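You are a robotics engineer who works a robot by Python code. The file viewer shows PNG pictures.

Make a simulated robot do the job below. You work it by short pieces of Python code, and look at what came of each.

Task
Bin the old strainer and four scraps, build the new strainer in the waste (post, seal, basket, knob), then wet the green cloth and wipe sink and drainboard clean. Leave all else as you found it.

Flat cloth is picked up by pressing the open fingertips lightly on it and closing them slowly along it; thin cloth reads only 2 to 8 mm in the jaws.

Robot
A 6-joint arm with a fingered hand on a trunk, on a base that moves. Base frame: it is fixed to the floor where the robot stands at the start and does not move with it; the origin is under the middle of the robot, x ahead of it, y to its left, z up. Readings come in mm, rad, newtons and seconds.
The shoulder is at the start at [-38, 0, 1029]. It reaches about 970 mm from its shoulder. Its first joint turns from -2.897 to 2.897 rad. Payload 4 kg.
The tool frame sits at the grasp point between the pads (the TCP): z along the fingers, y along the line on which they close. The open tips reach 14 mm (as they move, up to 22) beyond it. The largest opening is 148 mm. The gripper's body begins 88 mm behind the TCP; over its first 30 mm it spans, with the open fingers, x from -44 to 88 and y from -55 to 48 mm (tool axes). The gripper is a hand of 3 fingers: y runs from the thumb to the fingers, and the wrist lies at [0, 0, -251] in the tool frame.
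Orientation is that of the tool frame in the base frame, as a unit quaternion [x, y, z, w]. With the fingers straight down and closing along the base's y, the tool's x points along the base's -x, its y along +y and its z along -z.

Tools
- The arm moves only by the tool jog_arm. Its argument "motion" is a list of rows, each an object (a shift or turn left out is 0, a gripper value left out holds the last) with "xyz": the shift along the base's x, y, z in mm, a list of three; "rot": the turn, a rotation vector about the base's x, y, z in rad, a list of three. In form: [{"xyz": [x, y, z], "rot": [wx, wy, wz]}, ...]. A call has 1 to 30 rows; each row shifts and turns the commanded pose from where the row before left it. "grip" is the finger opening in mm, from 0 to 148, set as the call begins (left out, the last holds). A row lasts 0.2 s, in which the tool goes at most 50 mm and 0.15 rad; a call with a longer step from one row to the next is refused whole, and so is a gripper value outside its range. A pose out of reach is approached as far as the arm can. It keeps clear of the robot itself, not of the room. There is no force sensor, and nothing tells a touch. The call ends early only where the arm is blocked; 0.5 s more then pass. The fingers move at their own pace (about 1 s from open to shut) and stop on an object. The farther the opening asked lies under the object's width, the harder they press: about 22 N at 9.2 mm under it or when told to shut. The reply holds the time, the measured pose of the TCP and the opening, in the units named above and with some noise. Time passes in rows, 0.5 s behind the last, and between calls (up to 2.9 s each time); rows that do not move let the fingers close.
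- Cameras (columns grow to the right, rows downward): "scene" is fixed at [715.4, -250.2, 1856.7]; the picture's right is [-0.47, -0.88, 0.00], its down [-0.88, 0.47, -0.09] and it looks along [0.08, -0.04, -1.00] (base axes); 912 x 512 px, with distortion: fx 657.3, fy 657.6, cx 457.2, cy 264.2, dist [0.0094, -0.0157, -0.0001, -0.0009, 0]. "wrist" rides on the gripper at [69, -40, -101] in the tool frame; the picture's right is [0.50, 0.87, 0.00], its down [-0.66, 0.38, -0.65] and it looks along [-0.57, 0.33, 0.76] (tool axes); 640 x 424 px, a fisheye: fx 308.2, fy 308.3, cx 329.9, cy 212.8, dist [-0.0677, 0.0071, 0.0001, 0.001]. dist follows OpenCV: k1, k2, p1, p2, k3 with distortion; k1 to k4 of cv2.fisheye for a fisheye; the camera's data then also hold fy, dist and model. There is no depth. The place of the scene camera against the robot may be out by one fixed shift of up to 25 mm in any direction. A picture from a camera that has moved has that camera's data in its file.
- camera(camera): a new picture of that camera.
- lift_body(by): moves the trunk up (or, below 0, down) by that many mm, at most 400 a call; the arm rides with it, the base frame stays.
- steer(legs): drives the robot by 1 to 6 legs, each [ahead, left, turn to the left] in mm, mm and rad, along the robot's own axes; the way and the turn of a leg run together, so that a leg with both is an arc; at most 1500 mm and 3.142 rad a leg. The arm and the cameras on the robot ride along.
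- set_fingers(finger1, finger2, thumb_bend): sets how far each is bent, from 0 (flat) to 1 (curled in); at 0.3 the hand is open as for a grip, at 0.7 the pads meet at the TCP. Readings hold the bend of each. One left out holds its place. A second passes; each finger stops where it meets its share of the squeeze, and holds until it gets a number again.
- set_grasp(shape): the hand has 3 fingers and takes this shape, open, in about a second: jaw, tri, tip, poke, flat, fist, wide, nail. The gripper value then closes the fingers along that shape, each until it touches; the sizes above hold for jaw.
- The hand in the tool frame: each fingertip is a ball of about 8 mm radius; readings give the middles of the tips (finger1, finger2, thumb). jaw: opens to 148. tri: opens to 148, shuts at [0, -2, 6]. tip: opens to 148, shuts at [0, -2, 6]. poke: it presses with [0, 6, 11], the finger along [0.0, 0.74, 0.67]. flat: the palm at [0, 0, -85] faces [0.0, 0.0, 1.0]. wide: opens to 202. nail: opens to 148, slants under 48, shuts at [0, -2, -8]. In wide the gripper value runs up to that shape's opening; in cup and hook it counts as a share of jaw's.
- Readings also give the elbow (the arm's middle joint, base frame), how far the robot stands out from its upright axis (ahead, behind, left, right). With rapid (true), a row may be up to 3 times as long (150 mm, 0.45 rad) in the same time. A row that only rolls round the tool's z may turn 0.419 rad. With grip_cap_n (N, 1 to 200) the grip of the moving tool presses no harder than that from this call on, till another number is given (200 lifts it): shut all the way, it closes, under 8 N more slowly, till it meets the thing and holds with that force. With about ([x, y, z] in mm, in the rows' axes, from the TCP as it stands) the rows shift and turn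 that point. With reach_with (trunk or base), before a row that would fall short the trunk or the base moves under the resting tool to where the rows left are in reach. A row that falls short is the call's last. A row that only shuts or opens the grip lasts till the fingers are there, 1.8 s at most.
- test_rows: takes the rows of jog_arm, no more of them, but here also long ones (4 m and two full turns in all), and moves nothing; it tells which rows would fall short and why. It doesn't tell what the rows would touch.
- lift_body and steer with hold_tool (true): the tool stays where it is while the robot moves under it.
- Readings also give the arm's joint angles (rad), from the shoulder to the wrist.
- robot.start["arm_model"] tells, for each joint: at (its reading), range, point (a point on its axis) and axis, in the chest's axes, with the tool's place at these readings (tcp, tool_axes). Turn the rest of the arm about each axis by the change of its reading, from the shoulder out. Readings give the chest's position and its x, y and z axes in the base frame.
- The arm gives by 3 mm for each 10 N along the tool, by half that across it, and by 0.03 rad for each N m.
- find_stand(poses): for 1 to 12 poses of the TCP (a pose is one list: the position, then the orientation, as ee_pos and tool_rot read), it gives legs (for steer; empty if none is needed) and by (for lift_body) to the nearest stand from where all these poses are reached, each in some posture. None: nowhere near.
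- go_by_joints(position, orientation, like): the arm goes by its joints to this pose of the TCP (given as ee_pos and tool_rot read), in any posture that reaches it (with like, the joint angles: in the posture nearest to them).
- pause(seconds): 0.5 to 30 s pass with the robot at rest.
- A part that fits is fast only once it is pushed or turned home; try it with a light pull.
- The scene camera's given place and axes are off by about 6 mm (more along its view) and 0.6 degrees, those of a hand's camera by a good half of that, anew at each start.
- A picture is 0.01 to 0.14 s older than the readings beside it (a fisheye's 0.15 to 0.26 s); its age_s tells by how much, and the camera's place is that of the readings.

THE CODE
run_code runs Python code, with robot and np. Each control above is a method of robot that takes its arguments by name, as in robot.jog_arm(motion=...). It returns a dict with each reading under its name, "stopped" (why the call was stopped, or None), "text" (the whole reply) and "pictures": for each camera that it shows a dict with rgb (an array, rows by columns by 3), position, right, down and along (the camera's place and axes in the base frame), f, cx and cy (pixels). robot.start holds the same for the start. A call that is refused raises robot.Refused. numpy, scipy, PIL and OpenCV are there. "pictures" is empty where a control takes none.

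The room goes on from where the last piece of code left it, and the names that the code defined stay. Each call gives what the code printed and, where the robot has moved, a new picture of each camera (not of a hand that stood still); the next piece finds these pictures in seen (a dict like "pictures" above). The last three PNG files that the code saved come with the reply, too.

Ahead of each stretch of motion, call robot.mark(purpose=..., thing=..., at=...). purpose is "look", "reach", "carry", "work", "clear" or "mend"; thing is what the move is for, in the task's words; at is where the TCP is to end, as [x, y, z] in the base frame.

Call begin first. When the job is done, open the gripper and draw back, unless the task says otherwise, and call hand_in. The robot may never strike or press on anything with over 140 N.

Request:
begin()

```text
The code runs in /workdir/runs/start0.
clock: 0.0
ee_pos: [262.7, -310.4, 1043.3]
tool_rot: [0.0, 1.0, 0.0, 0.0]
opening: 147.7
shape: jaw
bend: [0.3, 0.3, 0.3]
fingertips: [[70.7, 40.4, 6.1], [-71.3, 40.6, 6.2], [0.2, -81.7, 6.7]]
joint angles: [0.897, 0.038, 0.0, 1.799, 0.157, 1.19, -2.519]
elbow: [62.7, -41.2, 1388.6]
trunk travel left (down, up): [-179.0, 138.0]
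robot x, y, heading: [-2.0, 0.0, -0.003]
stands out: [346.0, 312.0, 350.0, 400.0]
chest position: [-67.8, -0.7, 1034.4]
chest axes: [[0.9825, 0.0, -0.1862], [0.0, 1.0, 0.0], [0.1862, 0.0, 0.9825]]
at 0 s; pictures: scene, wrist
```

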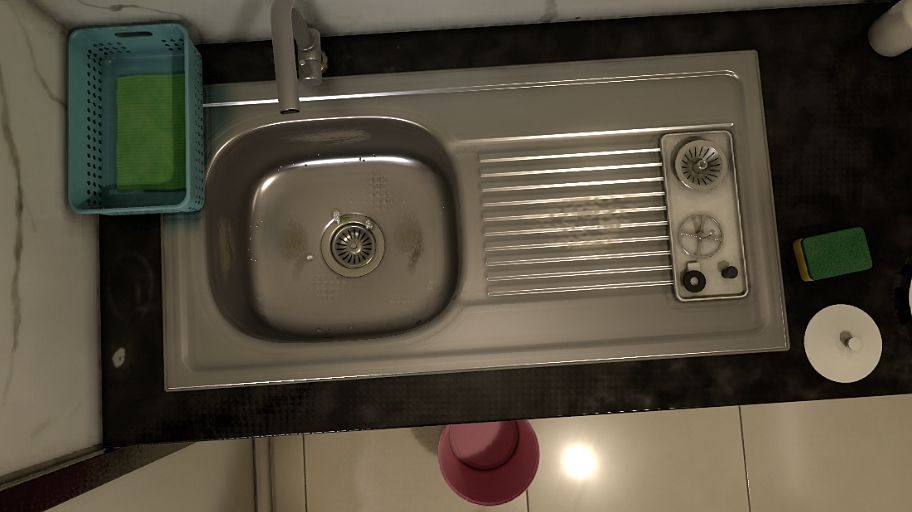

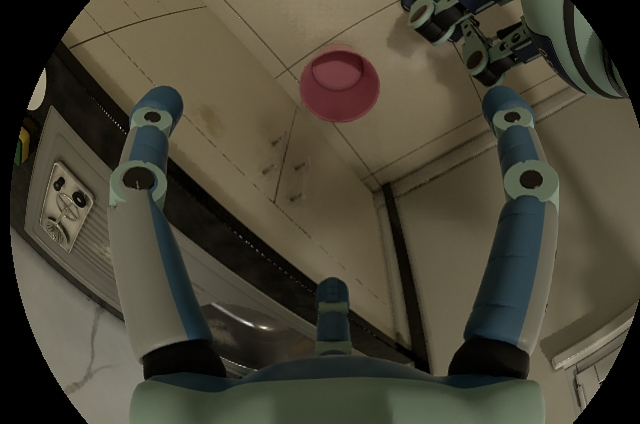

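```python
import numpy as np, cv2, json
from PIL import Image
s=robot.start
for k,v in s.items():
    if k!='pictures': print(k, v)
for c,p in s['pictures'].items():
    print(c,{k:(v if k!='rgb' else v.shape) for k,v in p.items()})
im=s['pictures']['scene']['rgb']
def crop(im,x0,y0,x1,y1,k,name,gain=1.0):
    c=im[y0:y1,x0:x1].astype(np.float32)
    c=np.clip(255*(c/255)**(1/gain),0,255).astype(np.uint8)
    c=cv2.resize(c,None,fx=k,fy=k,interpolation=cv2.INTER_CUBIC)
    Image.fromarray(c).save(name)
crop(im,180,90,480,360,4,'a.png',1.3)
crop(im,640,110,790,320,6,'b.png',1.2)
crop(im,50,0,370,230,4,'c.png',1.4)
print([m for m in dir(robot) if not m.startswith('_')])
```

```text
stopped None
text clock: 0.0
ee_pos: [262.7, -310.4, 1043.3]
tool_rot: [0.0, 1.0, 0.0, 0.0]
opening: 147.7
shape: jaw
bend: [0.3, 0.3, 0.3]
fingertips: [[70.7, 40.4, 6.1], [-71.3, 40.6, 6.2], [0.2, -81.7, 6.7]]
joint angles: [0.897, 0.038, 0.0, 1.799, 0.157, 1.19, -2.519]
elbow: [62.7, -41.2, 1388.6]
trunk travel left (down, up): [-179.0, 138.0]
robot x, y, heading: [-2.0, 0.0, -0.003]
stands out: [346.0, 312.0, 350.0, 400.0]
chest position: [-67.8, -0.7, 1034.4]
chest axes: [[0.9825, 0.0, -0.1862], [0.0, 1.0, 0.0], [0.1862, 0.0, 0.9825]]
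clock 0.0
ee_pos [262.7, -310.4, 1043.3]
tool_rot [0.0, 1.0, 0.0, 0.0]
opening 147.7
shape jaw
bend [0.3, 0.3, 0.3]
fingertips [[70.7, 40.4, 6.1], [-71.3, 40.6, 6.2], [0.2, -81.7, 6.7]]
joint angles [0.897, 0.038, 0.0, 1.799, 0.157, 1.19, -2.519]
elbow [62.7, -41.2, 1388.6]
trunk travel left (down, up) [-179.0, 138.0]
robot x, y, heading [-2.0, 0.0, -0.003]
stands out [346.0, 312.0, 350.0, 400.0]
chest position [-67.8, -0.7, 1034.4]
chest axes [[0.9825, 0.0, -0.1862], [0.0, 1.0, 0.0], [0.1862, 0.0, 0.9825]]
arm_model {'at': [0.8978, 0.03892, 0.0, 1.79978, 0.15725, 1.18962, -2.51903], 'range': [[-2.86234, 2.86234], [-1.46608, 2.05949], [0.0, 0.0], [0.03491, 2.56563], [-2.86234, 2.86234], [-2.00713, 2.00713], [-3.00197, 3.00197]], 'point': [[30.0, 0.0, -167.5], [30.0, 0.0, 0.0], [32.7, -3.4, 112.2], [62.8, -41.1, 372.6], [135.5, -132.4, 380.0], [276.8, -309.6, 317.8], [289.8, -309.6, 249.0]], 'axis': [[0.0, 0.0, -1.0], [0.7819, 0.6234, 0.0], [0.0, 0.0, 0.0], [0.7819, 0.6234, 0.0], [0.6011, -0.754, -0.2648], [0.7981, 0.5833, 0.151], [0.186, -0.0002, -0.9826]], 'slides': [False, False, False, False, False, False, False], 'tcp': [323.4, -309.6, 71.5], 'tool_axes': [[-0.9826, -0.0003, -0.186], [-0.0002, 1.0, -0.0002], [0.186, -0.0002, -0.9826]]}
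scene {'position': array([ 715.4, -250.2, 1856.7]), 'right': array([-0.4688, -0.8833,  0.    ]), 'down': array([-0.8796,  0.4668, -0.0916]), 'along': array([ 0.0809, -0.0429, -0.9958]), 'f': 657.3, 'cx': 457.2, 'cy': 264.2, 'fy': 657.6, 'dist': array([ 0.0094, -0.0157, -0.0001, -0.0009,  0.    ]), 'model': 'radial', 'age_s': 0.075, 'rgb': (512, 912, 3)}
wrist {'position': array([ 194.6, -350.4, 1144.6]), 'right': array([-0.5016,  0.8651, -0.0013]), 'down': array([0.6552, 0.3809, 0.6524]), 'along': array([ 0.5649,  0.3264, -0.7579]), 'f': 308.2, 'cx': 329.9, 'cy': 212.8, 'fy': 308.3, 'dist': array([-0.0677,  0.0071,  0.0001,  0.001 ]), 'model': 'fisheye', 'age_s': 0.23, 'rgb': (424, 640, 3)}
['Refused', 'start']
at 0 s; pictures: a.png, b.png, c.png
```

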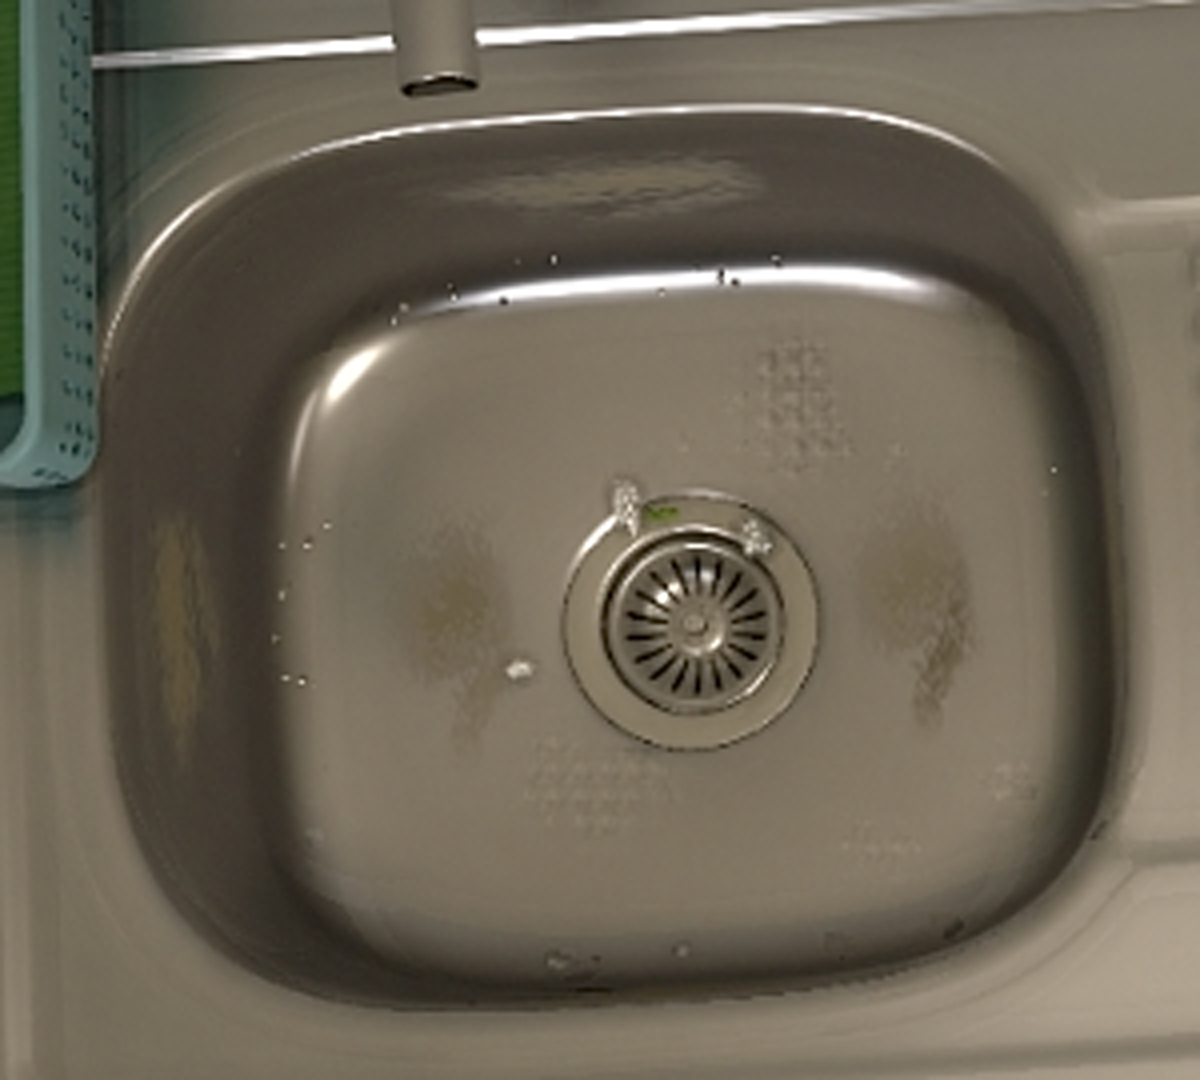

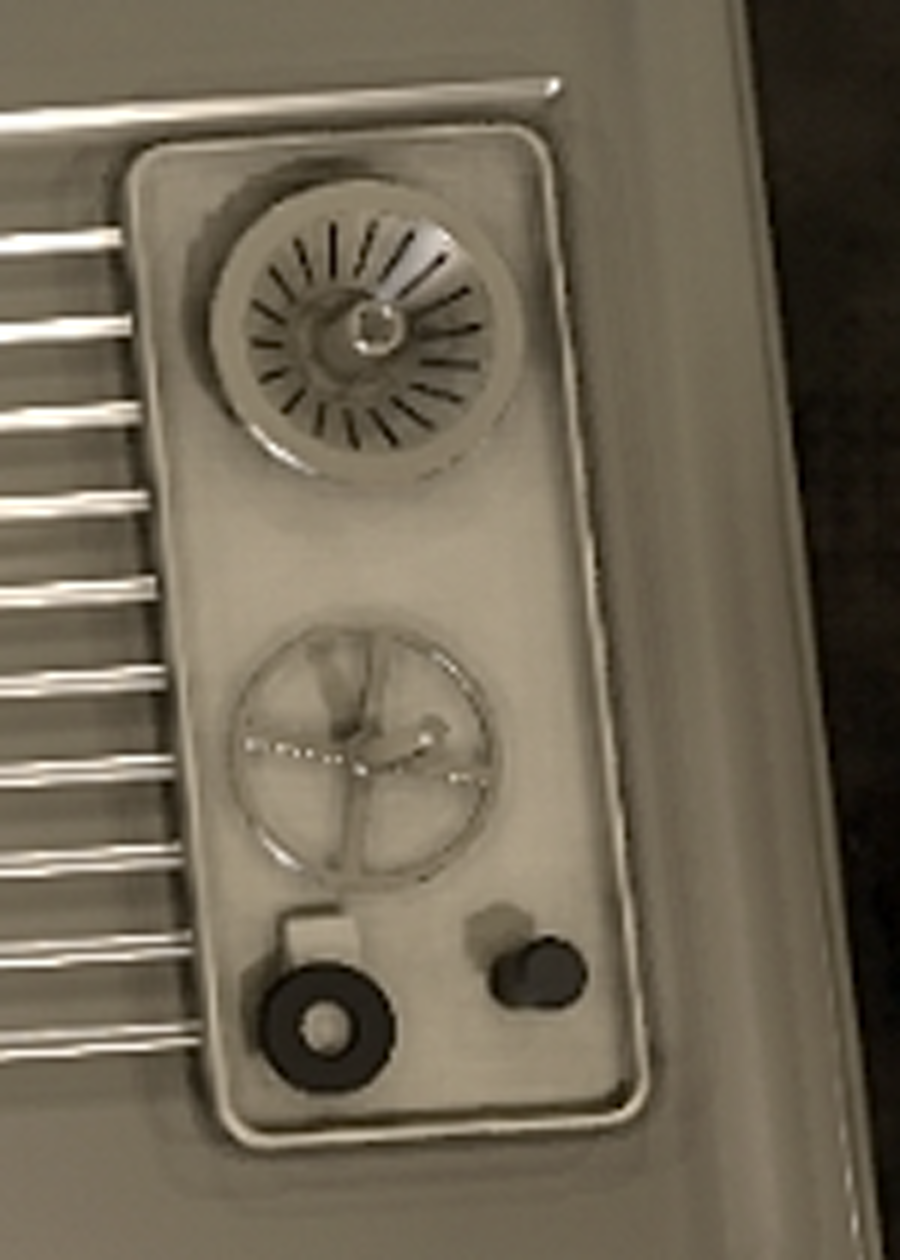

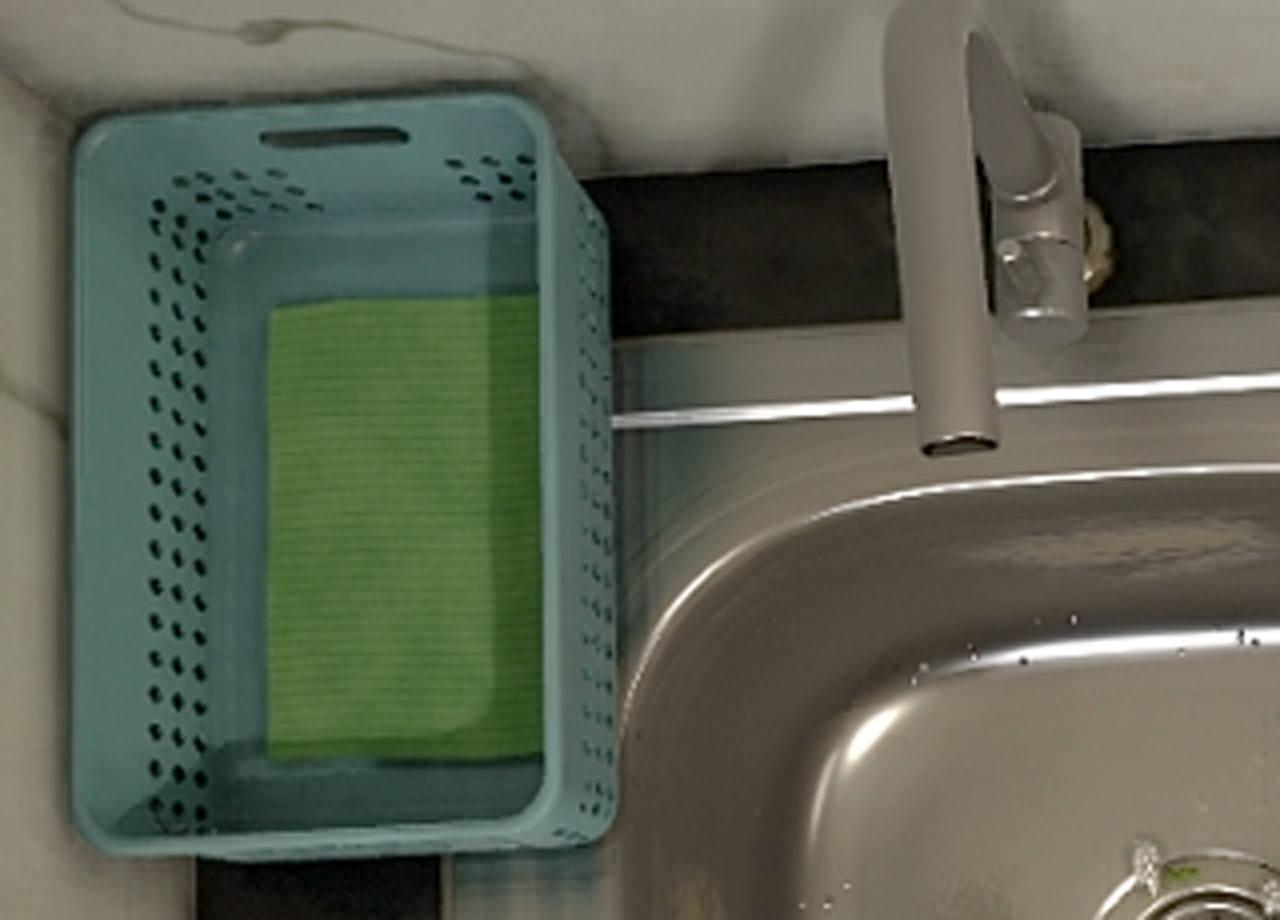

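```python
from scipy.spatial.transform import Rotation as Rot
def Rcam(p): return np.array([p['right'],p['down'],p['along']]).T
def Kof(p): return np.array([[p['f'],0,p['cx']],[0,p.get('fy',p['f']),p['cy']],[0,0,1.]])
def ray(p,u,v):
    pt=np.array([[[u,v]]],np.float64)
    if p['model']=='fisheye':
        x=(u-p['cx'])/p['f']; y=(v-p['cy'])/p['fy']; rd=np.hypot(x,y); th=rd; k=p['dist']
        for _ in range(30):
            f=th*(1+k[0]*th**2+k[1]*th**4+k[2]*th**6+k[3]*th**8)-rd
            df=1+3*k[0]*th**2+5*k[1]*th**4+7*k[2]*th**6+9*k[3]*th**8
            th-=f/df
        d=np.array([x/max(rd,1e-9)*np.sin(th),y/max(rd,1e-9)*np.sin(th),np.cos(th)])
    else:
        n=cv2.undistortPoints(pt,Kof(p),np.array(p['dist']))[0,0]; d=np.array([n[0],n[1],1.])
    d=Rcam(p)@d
    return d/np.linalg.norm(d)
def proj(p,X):
    X=np.atleast_2d(np.array(X,float)); c=(X-p['position'])@Rcam(p)
    k=p['dist']
    if p['model']=='fisheye':
        r=np.hypot(c[:,0],c[:,1]); th=np.arctan2(r,c[:,2]); rd=th*(1+k[0]*th**2+k[1]*th**4+k[2]*th**6+k[3]*th**8)
        x=c[:,0]/np.maximum(r,1e-9)*rd; y=c[:,1]/np.maximum(r,1e-9)*rd
    else:
        a=c[:,0]/c[:,2]; b=c[:,1]/c[:,2]; r2=a*a+b*b; f=1+k[0]*r2+k[1]*r2**2+k[4]*r2**3
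        x=a*f+2*k[2]*a*b+k[3]*(r2+2*a*a); y=b*f+k[2]*(r2+2*b*b)+2*k[3]*a*b
    return np.stack([p['f']*x+p['cx'],p['fy']*y+p['cy']],1)
def onz(p,u,v,z):
    d=ray(p,u,v); return p['position']+d*(z-p['position'][2])/d[2]
def tri(obs):
    A=np.zeros((3,3));b=np.zeros(3)
    for p,u,v in obs:
        d=ray(p,u,v);M=np.eye(3)-np.outer(d,d);A+=M;b+=M@p['position']
    X=np.linalg.solve(A,b)
    return X,[float(np.linalg.norm(np.cross(X-p['position'],ray(p,u,v)))) for p,u,v in obs]
def avg(cam,n=8):
    ps=[robot.camera(camera=cam)['pictures'][cam] for _ in range(n)]
    p=dict(ps[-1]); p['rgb']=np.mean([q['rgb'].astype(np.float32) for q in ps],0)
    p['position']=np.mean([q['position'] for q in ps],0)
    for k in ('right','down','along'): p[k]=np.mean([q[k] for q in ps],0)
    return p
def crop(im,x0,y0,x1,y1,k,name,gain=1.0,grid=0):
    c=im[y0:y1,x0:x1].astype(np.float32)
    c=np.clip(255*(np.maximum(c,0)/255)**(1/gain),0,255)
    c=np.clip(cv2.resize(c,None,fx=k,fy=k,interpolation=cv2.INTER_CUBIC),0,255).astype(np.uint8)
    if grid:
        for x in range((x0//grid+1)*grid,x1,grid):
            X=int((x-x0+.5)*k); cv2.line(c,(X,0),(X,8),(255,255,0),1); cv2.putText(c,str(x),(X-12,20),0,.4,(255,255,0),1)
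        for y in range((y0//grid+1)*grid,y1,grid):
            Y=int((y-y0+.5)*k); cv2.line(c,(0,Y),(8,Y),(255,255,0),1); cv2.putText(c,str(y),(10,Y+4),0,.4,(255,255,0),1)
    Image.fromarray(c).save(name)
np.set_printoptions(precision=1,suppress=True)
S0=avg('scene',10); W0=avg('wrist',10)
crop(W0['rgb'],0,0,640,424,2.5,'a.png',1.4,20)
crop(S0['rgb'],0,0,912,512,1.8,'b.png',1.4,50)
crop(W0['rgb'],10,60,170,290,6,'c.png',1.4,10)
print(robot.camera(camera='scene')['text'])
```

```text
taken
at 0 s; pictures: a.png, b.png, c.png
```

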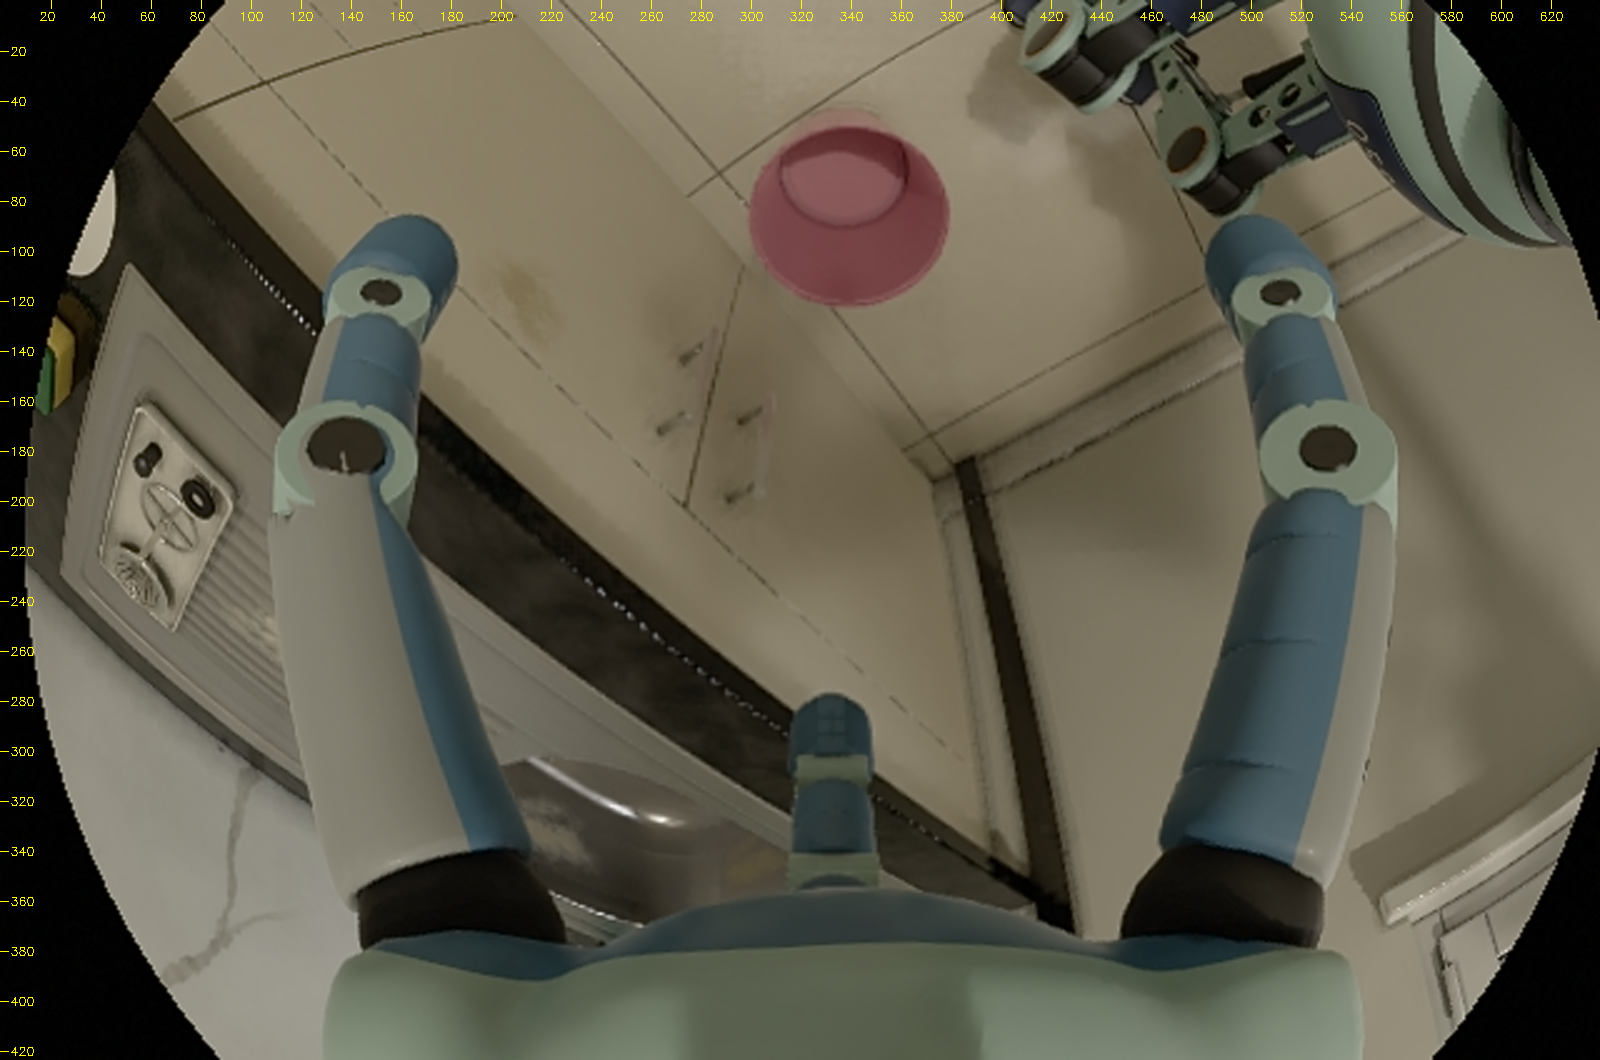

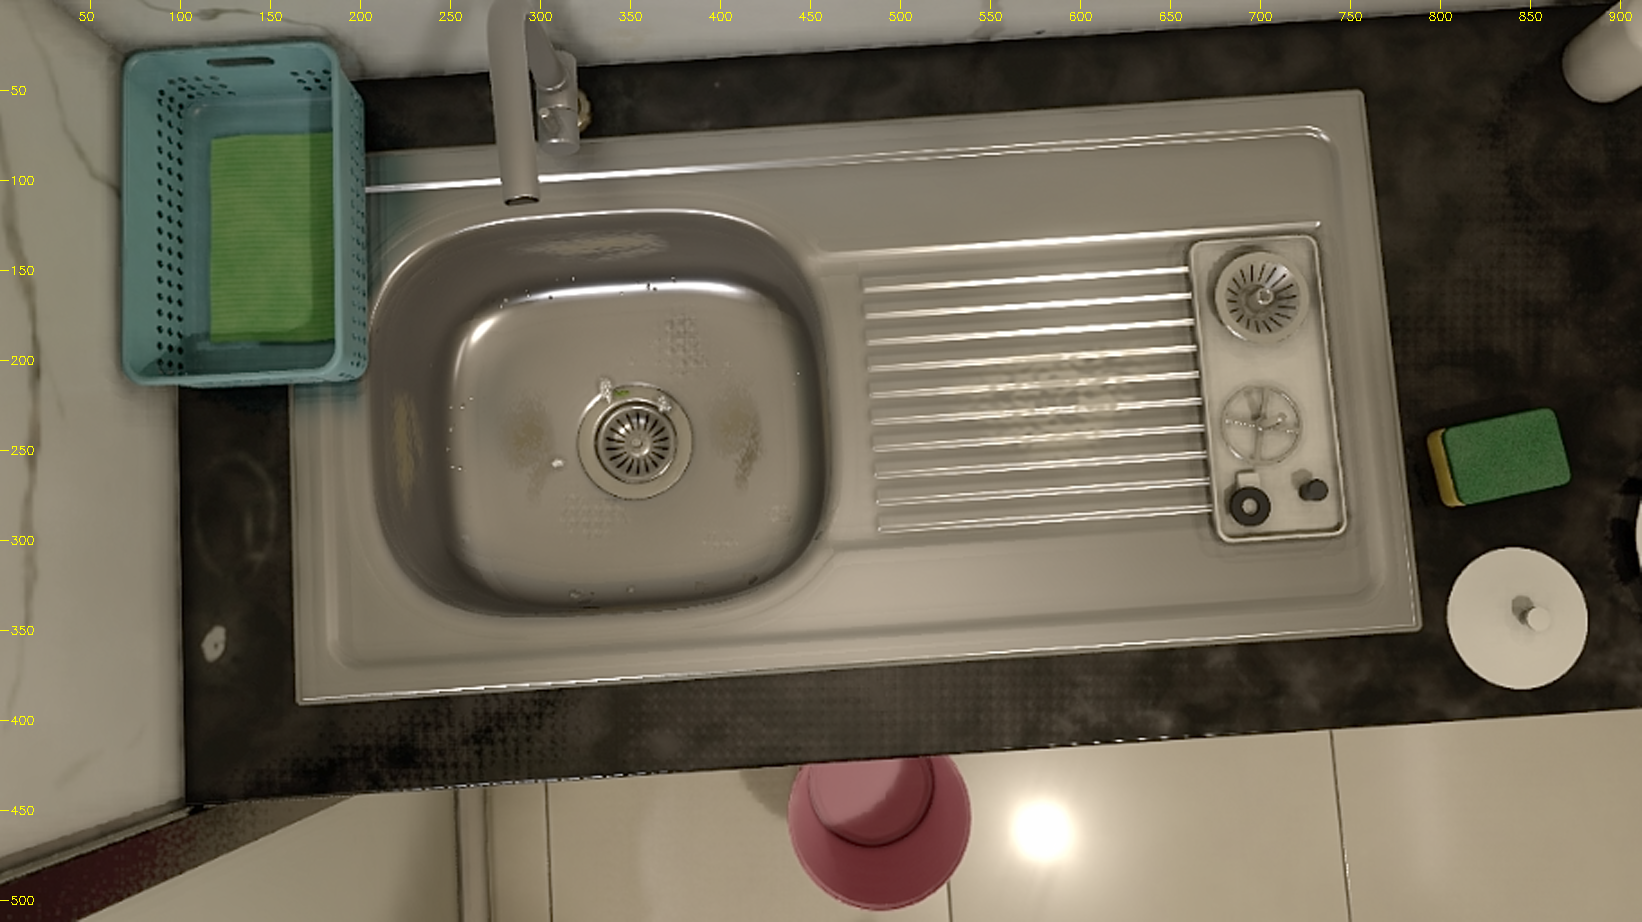

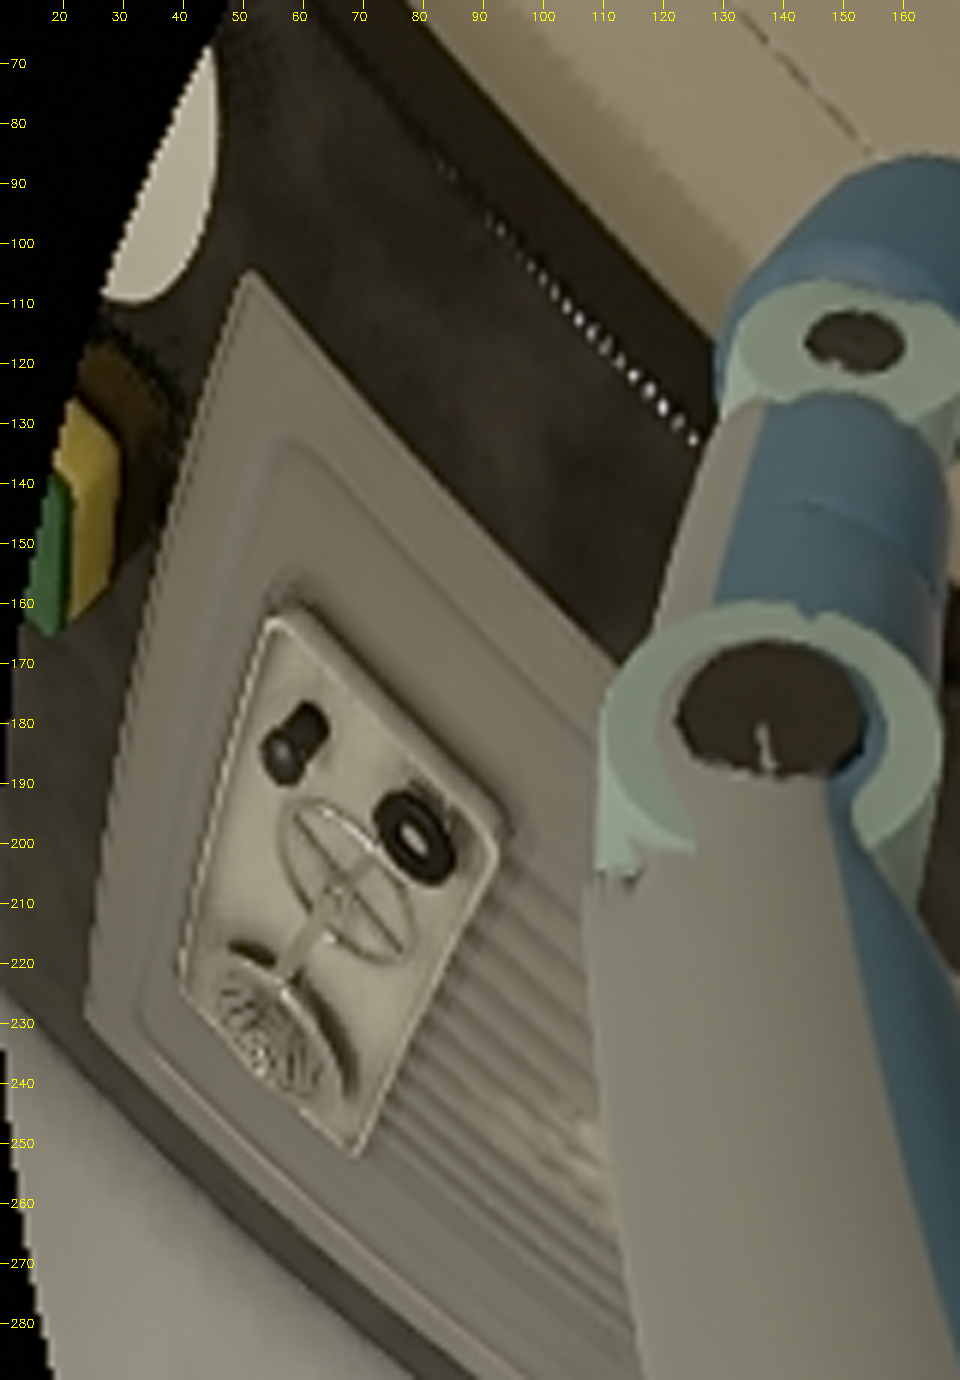

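```python
pairs={'FR':((789.5,350),(51.2,104.5)),'BR':((757,50),(23.7,229)),'seal':((694.2,281),(78.7,199)),'knob':((731.5,272),(57,185)),
'binrim':((488.5,454.5),(339,85.5)),'binbot':((483.5,436),(337,69)),'postbase':((699.5,237),(67,206)),'posttop':((711,232),(57,223)),
'trayFL':((678,301),(93,201)),'trayFR':((748,297),(55,161.5)),'trayBL':((660,133),(69,252.5)),'trayBR':((732,130),(39,223))}
for k,(a,b) in pairs.items():
    print(k,*tri([(S0,*a),(W0,*b)]))
for z in (850,880,900):
    print(z)
    c=[onz(S0,*q,z) for q in [(165,391),(789.5,350),(757,50),(203,85),(103,446),(912,393),(353,246),(456,59)]]
    print(np.array(c)); print(np.linalg.norm(c[0]-c[1]),np.linalg.norm(c[2]-c[1]),np.degrees(np.arctan2(*(c[0]-c[1])[[1,0]])),np.degrees(np.arctan2(*(c[2]-c[1])[[1,0]])))
```

```text
FR [ 443.2 -680.8  843.5] [0.2668993725261832, 0.2668993725263042]
BR [ 877.3 -883.   835.4] [0.8252785245300782, 0.825278524530315]
seal [ 603.  -605.1  848.2] [1.8028052089058915, 1.8028052089058233]
knob [ 589.4 -658.5  855.8] [0.7411923862624292, 0.7411923862625495]
binrim [ 411.4 -182.4  252.9] [11.079202278871744, 11.07920227887174]
binbot [ 415.8 -181.8   15.7] [10.667792935149995, 10.667792935149906]
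postbase [ 657.3 -651.5  837.4] [2.785684563933608, 2.7856845639335766]
posttop [ 659.1 -650.7  881.8] [0.427387284632468, 0.4273872846325717]
trayFL [ 588.  -568.2  848.1] [2.021737809656494, 2.0217378096563303]
trayFR [ 543.6 -664.   850. ] [0.8320222665437027, 0.8320222665437569]
trayBL [ 831.2 -678.   838.2] [2.0977800476281105, 2.0977800476281723]
trayBR [ 782.2 -778.3  840.2] [0.32975274331477306, 0.32975274331499865]
850
[[ 834.1  185.5  850. ]
 [ 444.8 -678.3  850. ]
 [ 875.2 -873.1  850. ]
 [1234.8  -73.   850. ]
 [ 804.3  302.4  850. ]
 [ 302.  -809.6  850. ]
 [ 897.3 -164.9  850. ]
 [1085.9 -444.7  850. ]]
947.4687301775961 472.42767222679083 65.74177832145871 -24.347647410322438
880
[[ 830.6  172.5  880. ]
 [ 452.9 -665.6  880. ]
 [ 870.5 -854.5  880. ]
 [1219.3  -78.3  880. ]
 [ 801.6  285.9  880. ]
 [ 314.3 -793.   880. ]
 [ 891.9 -167.5  880. ]
 [1074.8 -438.9  880. ]]
919.2338420229045 458.3491680380518 65.74177832145871 -24.34764741032247
900
[[ 828.2  163.8  900. ]
 [ 458.3 -657.1  900. ]
 [ 867.3 -842.2  900. ]
 [1209.   -81.8  900. ]
 [ 799.9  275.   900. ]
 [ 322.5 -781.9  900. ]
 [ 888.3 -169.2  900. ]
 [1067.5 -435.1  900. ]]
900.4105832531102 448.96349857889237 65.74177832145871 -24.347647410322455
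at 0 s; pictures: none, as the robot has not moved
```

```python
crop(W0['rgb'],370,0,640,140,5,'a.png',1.6,20)
crop(W0['rgb'],340,100,640,424,4,'b.png',1.6,20)
A=np.radians(-24.35)
E1=np.array([np.cos(A),np.sin(A),0]);E2=np.array([-np.sin(A),np.cos(A),0]);EZ=np.array([0,0,1.])
RS=np.array([E1,E2,EZ]).T
def toS(X): return np.array(X,float)@RS
def toB(S): return np.array(S,float)@RS.T
for n,(u,v,z) in {'drain':(353.5,246,680),'drain700':(353.5,246,700),'bin':(488.5,454.5,250),'binL':(438,454.5,250),'binR':(539,454.5,250),'cornerL':(103,446,840),'edgeR':(912,393,840),'backwall':(456,35,840),'cloth':(152,132,850),'knob':(731.5,272,856),'basket':(700,165,855),'tapbase':(312,62,840),'floorwall':(272,470,0),'floorwall2':(254,470,60),'bowlL':(205,240,840),'bowlR':(460,240,840),'bowlB':(350,116,840),'bowlF':(340,342,840)}.items():
    X=onz(S0,u,v,z);print(n,X,toS(X))
for n,(u,v,z) in {'foot1':(420,18,50),'foot2':(440,40,50),'foot3':(475,60,50),'foot4':(490,84,50),'wallfloor':(370,185,0),'wf2':(480,120,0),'wf3':(560,80,0),'kick':(275,78,0)}.items():
    X=onz(W0,u,v,z);print(n,X,toS(X))
def qdown(yaw):
    return (Rot.from_euler('z',yaw)*Rot.from_quat([0,1,0,0])).as_quat()
dr=toB([910,245,700]);
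for P in ([dr],[dr,toB([900,-320,860])],[toB([1080,510,860])],[dr,toB([1030,-320,860]),toB([1080,510,860])]):
    print(robot.find_stand(poses=[list(map(float,list(p)+list(qdown(A)))) for p in P])['text'])
```

```text
drain [ 927.6 -151.3  680. ] [907.5 244.6 680. ]
drain700 [ 924. -153.  700.] [904.9 241.6 700. ]
bin [ 407.6 -171.6  250. ] [442.1  11.7 250. ]
binL [464.2 -65.  250. ] [449.7 132.1 250. ]
binR [ 351.  -278.2  250. ] [ 434.5 -108.8  250. ]
cornerL [805.2 307.9 840. ] [606.6 612.5 840. ]
edgeR [ 297.9 -815.2  840. ] [ 607.5 -619.9  840. ]
backwall [1124.6 -465.3  840. ] [1216.4   39.8  840. ]
cloth [1204.    30.5  850. ] [1084.3  524.2  850. ]
knob [ 589.7 -657.7  856. ] [ 808.5 -356.   856. ]
basket [ 756.6 -698.6  855. ] [ 977.3 -324.5  855. ]
tapbase [1192.7 -241.3  840. ] [1186.1  272.   840. ]
floorwall [602.8 386.5   0. ] [389.8 600.6   0. ]
floorwall2 [628.9 408.2  60. ] [404.6 631.2  60. ]
bowlL [1015.3   34.8  840. ] [910.6 450.3 840. ]
bowlR [ 829.4 -315.6  840. ] [885.7  54.4 840. ]
bowlB [1085.8 -254.5  840. ] [1094.2  215.8  840. ]
bowlF [776.4 -78.9 840. ] [739.9 248.3 840. ]
foot1 [ 73.4 -57.6  50. ] [ 90.6 -22.2  50. ]
foot2 [97.5 51.8 50. ] [67.5 87.4 50. ]
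foot3 [ 67.6 213.8  50. ] [-26.6 222.7  50. ]
foot4 [101.4 333.6  50. ] [-45.2 345.7  50. ]
wallfloor [809.7 217.2   0. ] [648.1 531.7   0. ]
wf2 [256.6 440.8   0. ] [ 52.  507.4   0. ]
wf3 [-204.8  663.2    0. ] [-460.   519.8    0. ]
kick [ 566.1 -378.9    0. ] [ 671.9 -111.8    0. ]
legs: None
by: None
legs: None
by: None
legs: None
by: None
legs: None
by: None
at 0 s; pictures: scene, wrist, a.png, b.png
```

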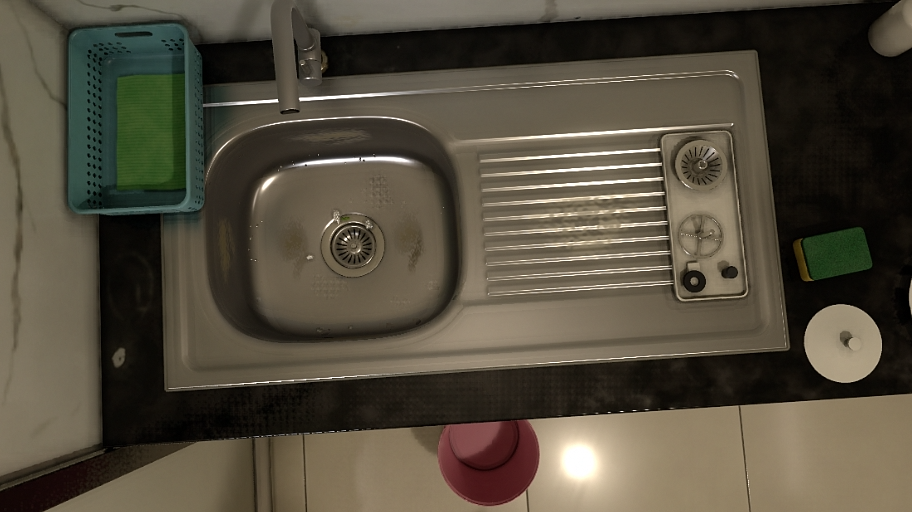

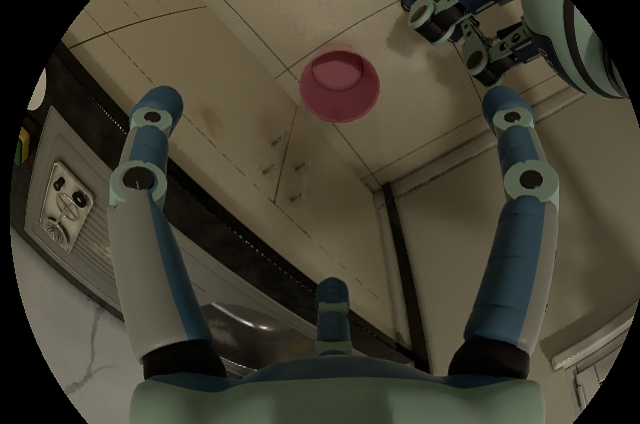

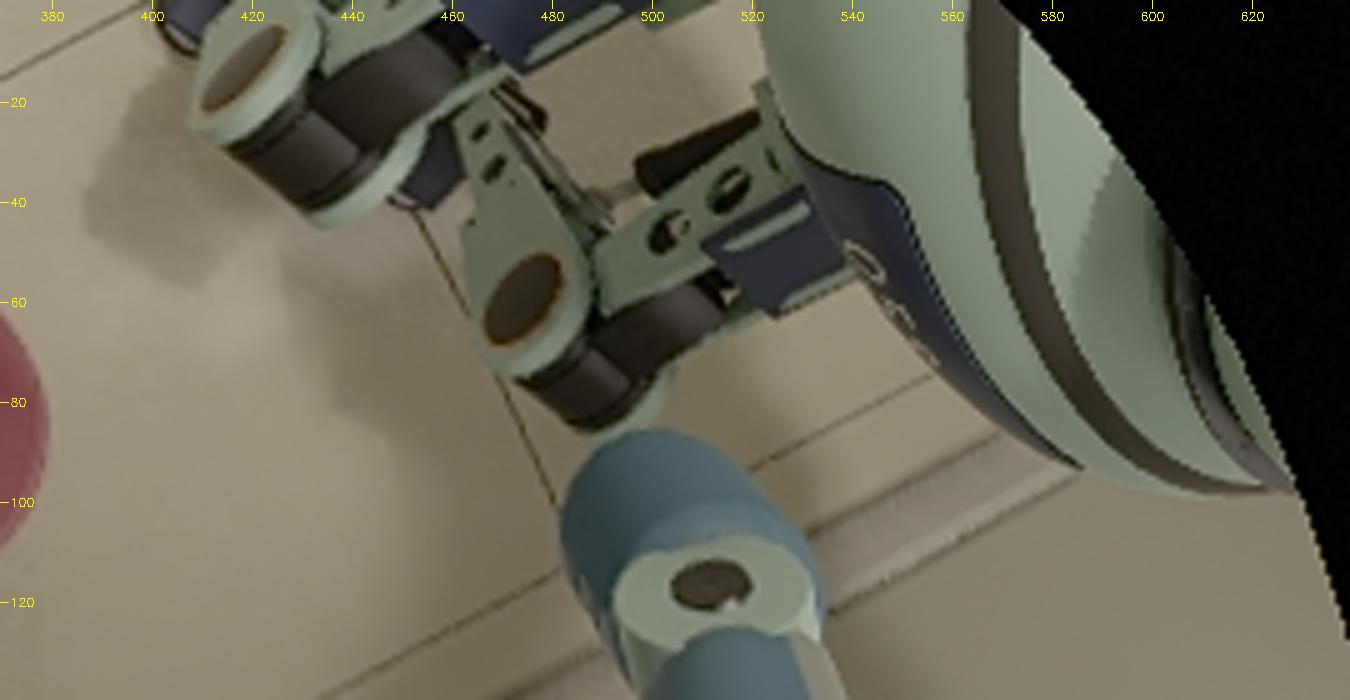

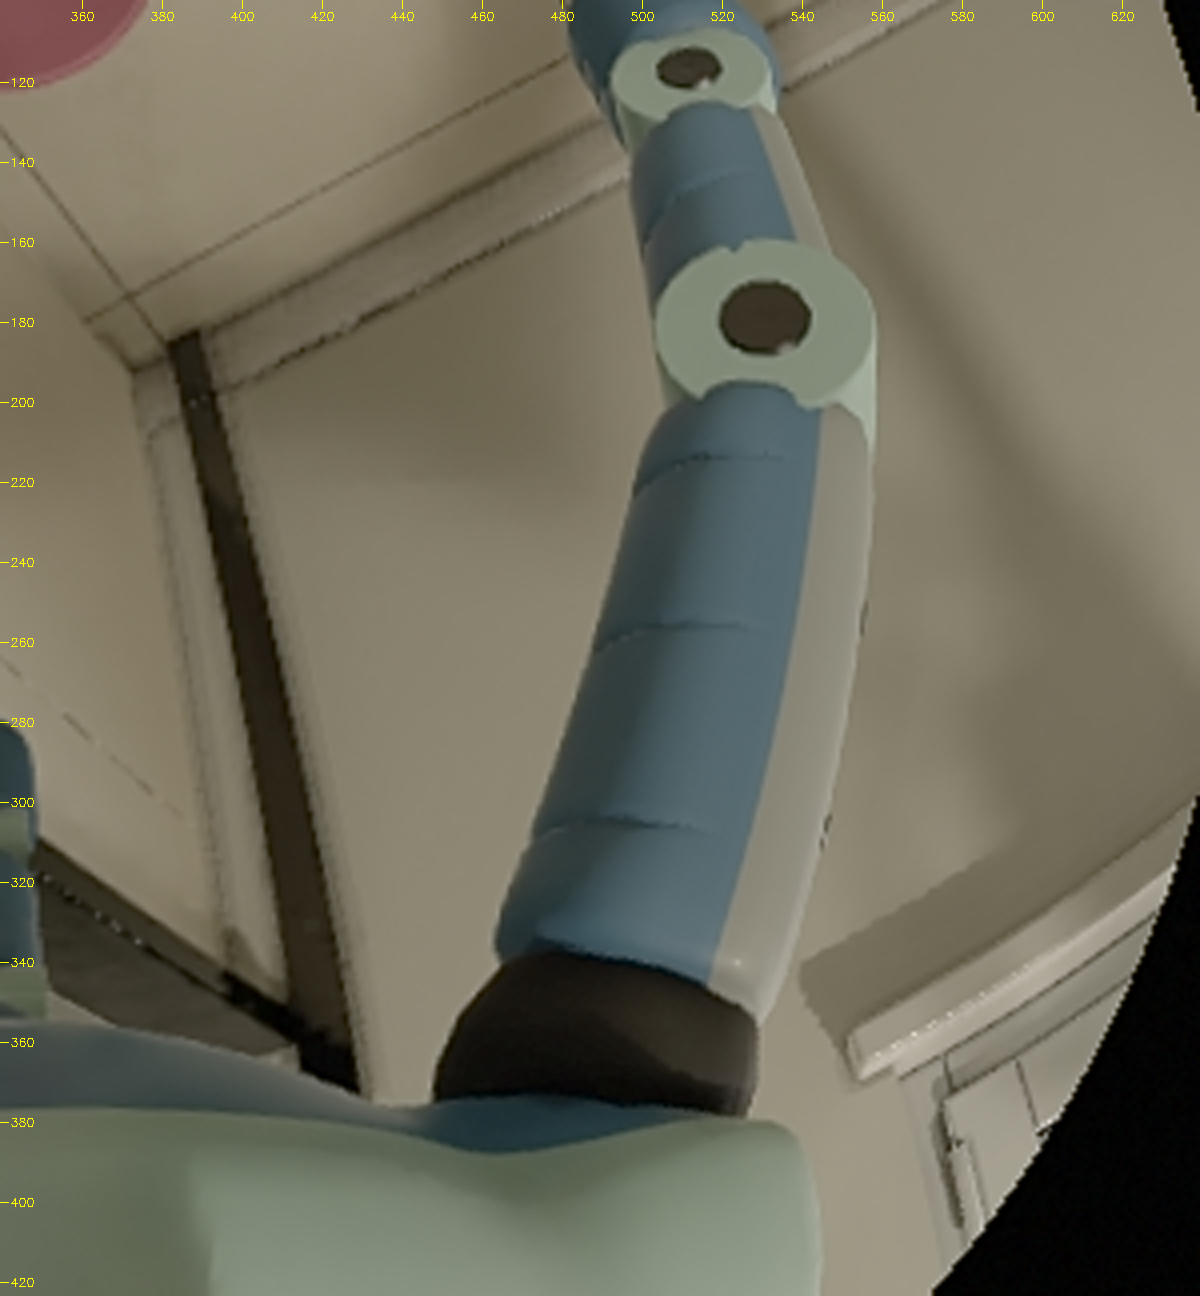

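```python
def fs(P,q):
    r=robot.find_stand(poses=[[float(x) for x in list(p)+list(q)] for p in P]); return r.get('legs'),r.get('by')
print(fs([[262,-310,1043]],[0,1,0,0]))
print(fs([[600,-310,1043]],[0,1,0,0]))
for Sx in ([900,245,1000],[900,245,850],[900,245,750],[900,245,700],[900,-320,860],[1080,510,860],[1080,510,1000],[442,12,400],[442,12,550]):
    for yaw in (A,A+np.pi/2,A-np.pi/2,A+np.pi):
        print(Sx,round(np.degrees(yaw-A)),fs([toB(Sx)],qdown(yaw)))
```

```text
([], 0.0)
([[75.0, -375.0, 0.0]], 100.0)
[900, 245, 1000] 0 (None, None)
[900, 245, 1000] 90 (None, None)
[900, 245, 1000] -90 (None, None)
[900, 245, 1000] 180 (None, None)
[900, 245, 850] 0 (None, None)
[900, 245, 850] 90 (None, None)
[900, 245, 850] -90 (None, None)
[900, 245, 850] 180 (None, None)
[900, 245, 750] 0 (None, None)
[900, 245, 750] 90 (None, None)
[900, 245, 750] -90 (None, None)
[900, 245, 750] 180 (None, None)
[900, 245, 700] 0 (None, None)
[900, 245, 700] 90 (None, None)
[900, 245, 700] -90 (None, None)
[900, 245, 700] 180 (None, None)
[900, -320, 860] 0 ([[150.0, -525.0, 0.0]], 100.0)
[900, -320, 860] 90 ([[150.0, -525.0, 0.0]], 100.0)
[900, -320, 860] -90 ([[150.0, -525.0, 0.0]], 100.0)
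[900, -320, 860] 180 ([[150.0, -525.0, 0.0]], 100.0)
[1080, 510, 860] 0 (None, None)
[1080, 510, 860] 90 (None, None)
[1080, 510, 860] -90 (None, None)
[1080, 510, 860] 180 (None, None)
[1080, 510, 1000] 0 (None, None)
[1080, 510, 1000] 90 (None, None)
[1080, 510, 1000] -90 (None, None)
[1080, 510, 1000] 180 (None, None)
[442, 12, 400] 0 ([], -100.0)
[442, 12, 400] 90 ([], -100.0)
[442, 12, 400] -90 ([], -100.0)
[442, 12, 400] 180 ([], -100.0)
[442, 12, 550] 0 ([], 0.0)
[442, 12, 550] 90 ([], 0.0)
[442, 12, 550] -90 ([], 0.0)
[442, 12, 550] 180 ([], 0.0)
at 0 s; pictures: scene, wrist
```

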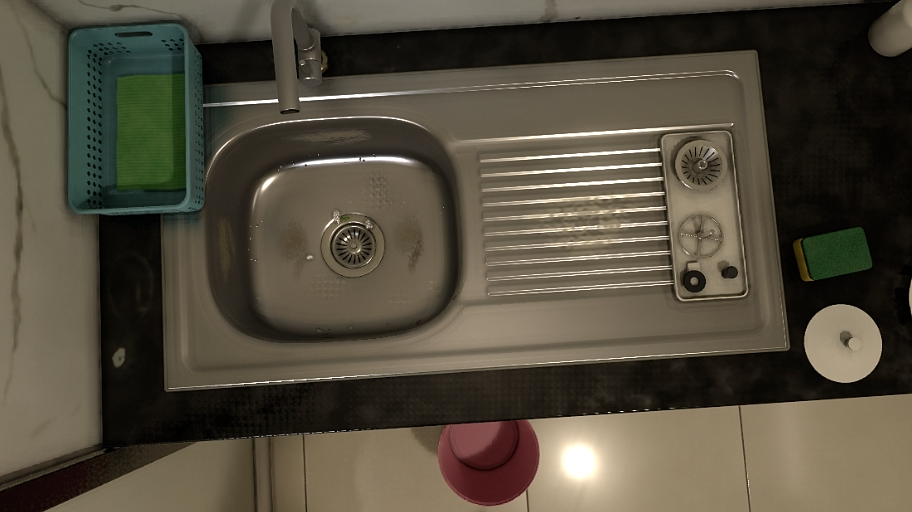

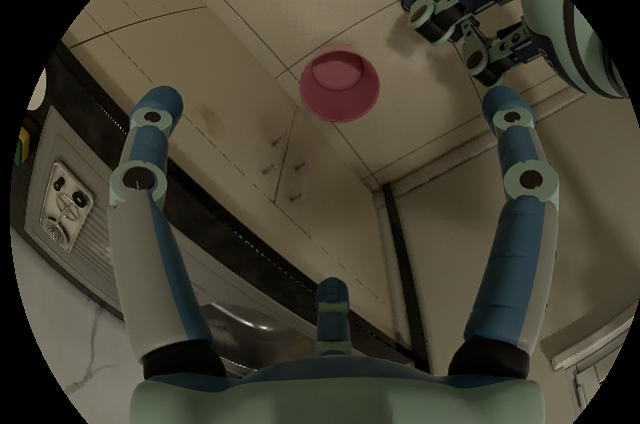

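```python
import time
def rowsto(P0,R0,P1,R1):
    return [{'xyz':[float(x) for x in np.array(P1)-np.array(P0)],'rot':[float(x) for x in (R1*R0.inv()).as_rotvec()]}]
P0=np.array([262.7,-310.4,1043.3]);R0=Rot.from_quat([0,1,0,0])
for Sx in ([907,245,700],[1084,524,860],[1070,220,780]):
    print(Sx,robot.test_rows(motion=rowsto(P0,R0,toB(Sx),R0))['text'])
for n,(u,v) in {'knee1':(425,25),'knee2':(485,70),'foot1':(403,6),'foot2':(455,37),'body':(540,60),'body2':(600,97)}.items():
    print(n,[onz(W0,u,v,z).round() for z in (30,300,450,600,800)])
t=time.time()
for tilt in (15,30,45):
    for Sx in ([907,245,700],[1084,524,860]):
        q=(Rot.from_rotvec(-E2*np.radians(tilt))*Rot.from_quat(qdown(A))).as_quat()
        l,b=fs([toB(Sx)],q)
        print(tilt,Sx,l,b, None if not l else toS([l[0][0],l[0][1],0]),time.time()-t)
for Sx in ([700,245,860],[750,245,860],[800,245,860],[850,245,860],[850,100,860],[900,100,860],[700,450,860],[800,450,860],[0,900,860],[0,1000,860],[1000,-400,860],[1100,-400,860],[1150,-400,860]):
    l,b=fs([toB(Sx)],qdown(A)); print(Sx,l,b, None if not l else toS([l[0][0],l[0][1],0]))
```

```text
[907, 245, 700] would fall short: row 1 (row 1: the arm is stretched; short by 320.0 mm and 0.0 rad; no clear posture reaches the last pose from here; it does with the base 300.0 mm ahead and 0.0 to the left and the trunk moved by -150.0; with reach_with the robot looks for a place from which the rows are in reach)
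fingertips at the last pose, as now bent (base frame): [[857.0, -109.0, 695.0], [999.0, -109.0, 695.0], [928.0, -232.0, 695.0]]
[1084, 524, 860] would fall short: row 1 (row 1: the arm is stretched; short by 612.0 mm and 0.0 rad; no clear posture reaches the last pose from here; it does with the base 600.0 mm ahead and 0.0 to the left; with reach_with the robot looks for a place from which the rows are in reach)
fingertips at the last pose, as now bent (base frame): [[1133.0, 72.0, 855.0], [1275.0, 72.0, 855.0], [1204.0, -51.0, 855.0]]
[1070, 220, 780] would fall short: row 1 (row 1: the arm is stretched; short by 478.0 mm and 0.0 rad; no clear posture reaches the last pose from here; it does with the base 600.0 mm ahead and 0.0 to the left; with reach_with the robot looks for a place from which the rows are in reach)
fingertips at the last pose, as now bent (base frame): [[995.0, -199.0, 775.0], [1137.0, -199.0, 775.0], [1066.0, -322.0, 775.0]]
knee1 [array([ 83., -22.,  30.]), array([ 110., -101.,  300.]), array([ 125., -145.,  450.]), array([ 140., -190.,  600.]), array([ 160., -249.,  800.])]
knee2 [array([ 68., 287.,  30.]), array([ 99., 133., 300.]), array([116.,  47., 450.]), array([133., -39., 600.]), array([ 156., -153.,  800.])]
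foot1 [array([  70., -128.,   30.]), array([ 100., -182.,  300.]), array([ 117., -212.,  450.]), array([ 134., -242.,  600.]), array([ 156., -282.,  800.])]
foot2 [array([45., 99., 30.]), array([ 82., -10., 300.]), array([102., -70., 450.]), array([ 122., -131.,  600.]), array([ 148., -211.,  800.])]
body [array([-171.,  474.,   30.]), array([-82., 274., 300.]), array([-33., 163., 450.]), array([ 16.,  52., 600.]), array([ 82., -96., 800.])]
body2 [array([-369.,  947.,   30.]), array([-233.,  632.,  300.]), array([-157.,  458.,  450.]), array([-81., 283., 600.]), array([ 20.,  51., 800.])]
15 [907, 245, 700] None None None 0.5423641204833984
15 [1084, 524, 860] None None None 0.9192283153533936
30 [907, 245, 700] [[225.0, 150.0, 0.0]] -100.0 [143.1 229.4   0. ] 1.5029723644256592
30 [1084, 524, 860] None None None 1.9343974590301514
45 [907, 245, 700] [[225.0, 150.0, 0.0]] -100.0 [143.1 229.4   0. ] 2.4480841159820557
45 [1084, 524, 860] None None None 2.8897485733032227
[700, 245, 860] [[225.0, 150.0, 0.0]] 100.0 [143.1 229.4   0. ]
[750, 245, 860] [[225.0, 150.0, 0.0]] 100.0 [143.1 229.4   0. ]
[800, 245, 860] [[225.0, 150.0, 0.0]] 100.0 [143.1 229.4   0. ]
[850, 245, 860] None None None
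[850, 100, 860] None None None
[900, 100, 860] None None None
[700, 450, 860] [[225.0, 150.0, 0.0]] 100.0 [143.1 229.4   0. ]
[800, 450, 860] None None None
[0, 900, 860] [[75.0, 300.0, 0.0]] 100.0 [-55.4 304.2   0. ]
[0, 1000, 860] [[75.0, 300.0, 0.0], [0.0, 0.0, -1.571]] 0.0 [-55.4 304.2   0. ]
[1000, -400, 860] [[150.0, -525.0, 0.0]] 100.0 [ 353.1 -416.5    0. ]
[1100, -400, 860] None None None
[1150, -400, 860] None None None
at 0 s; pictures: scene, wrist
```

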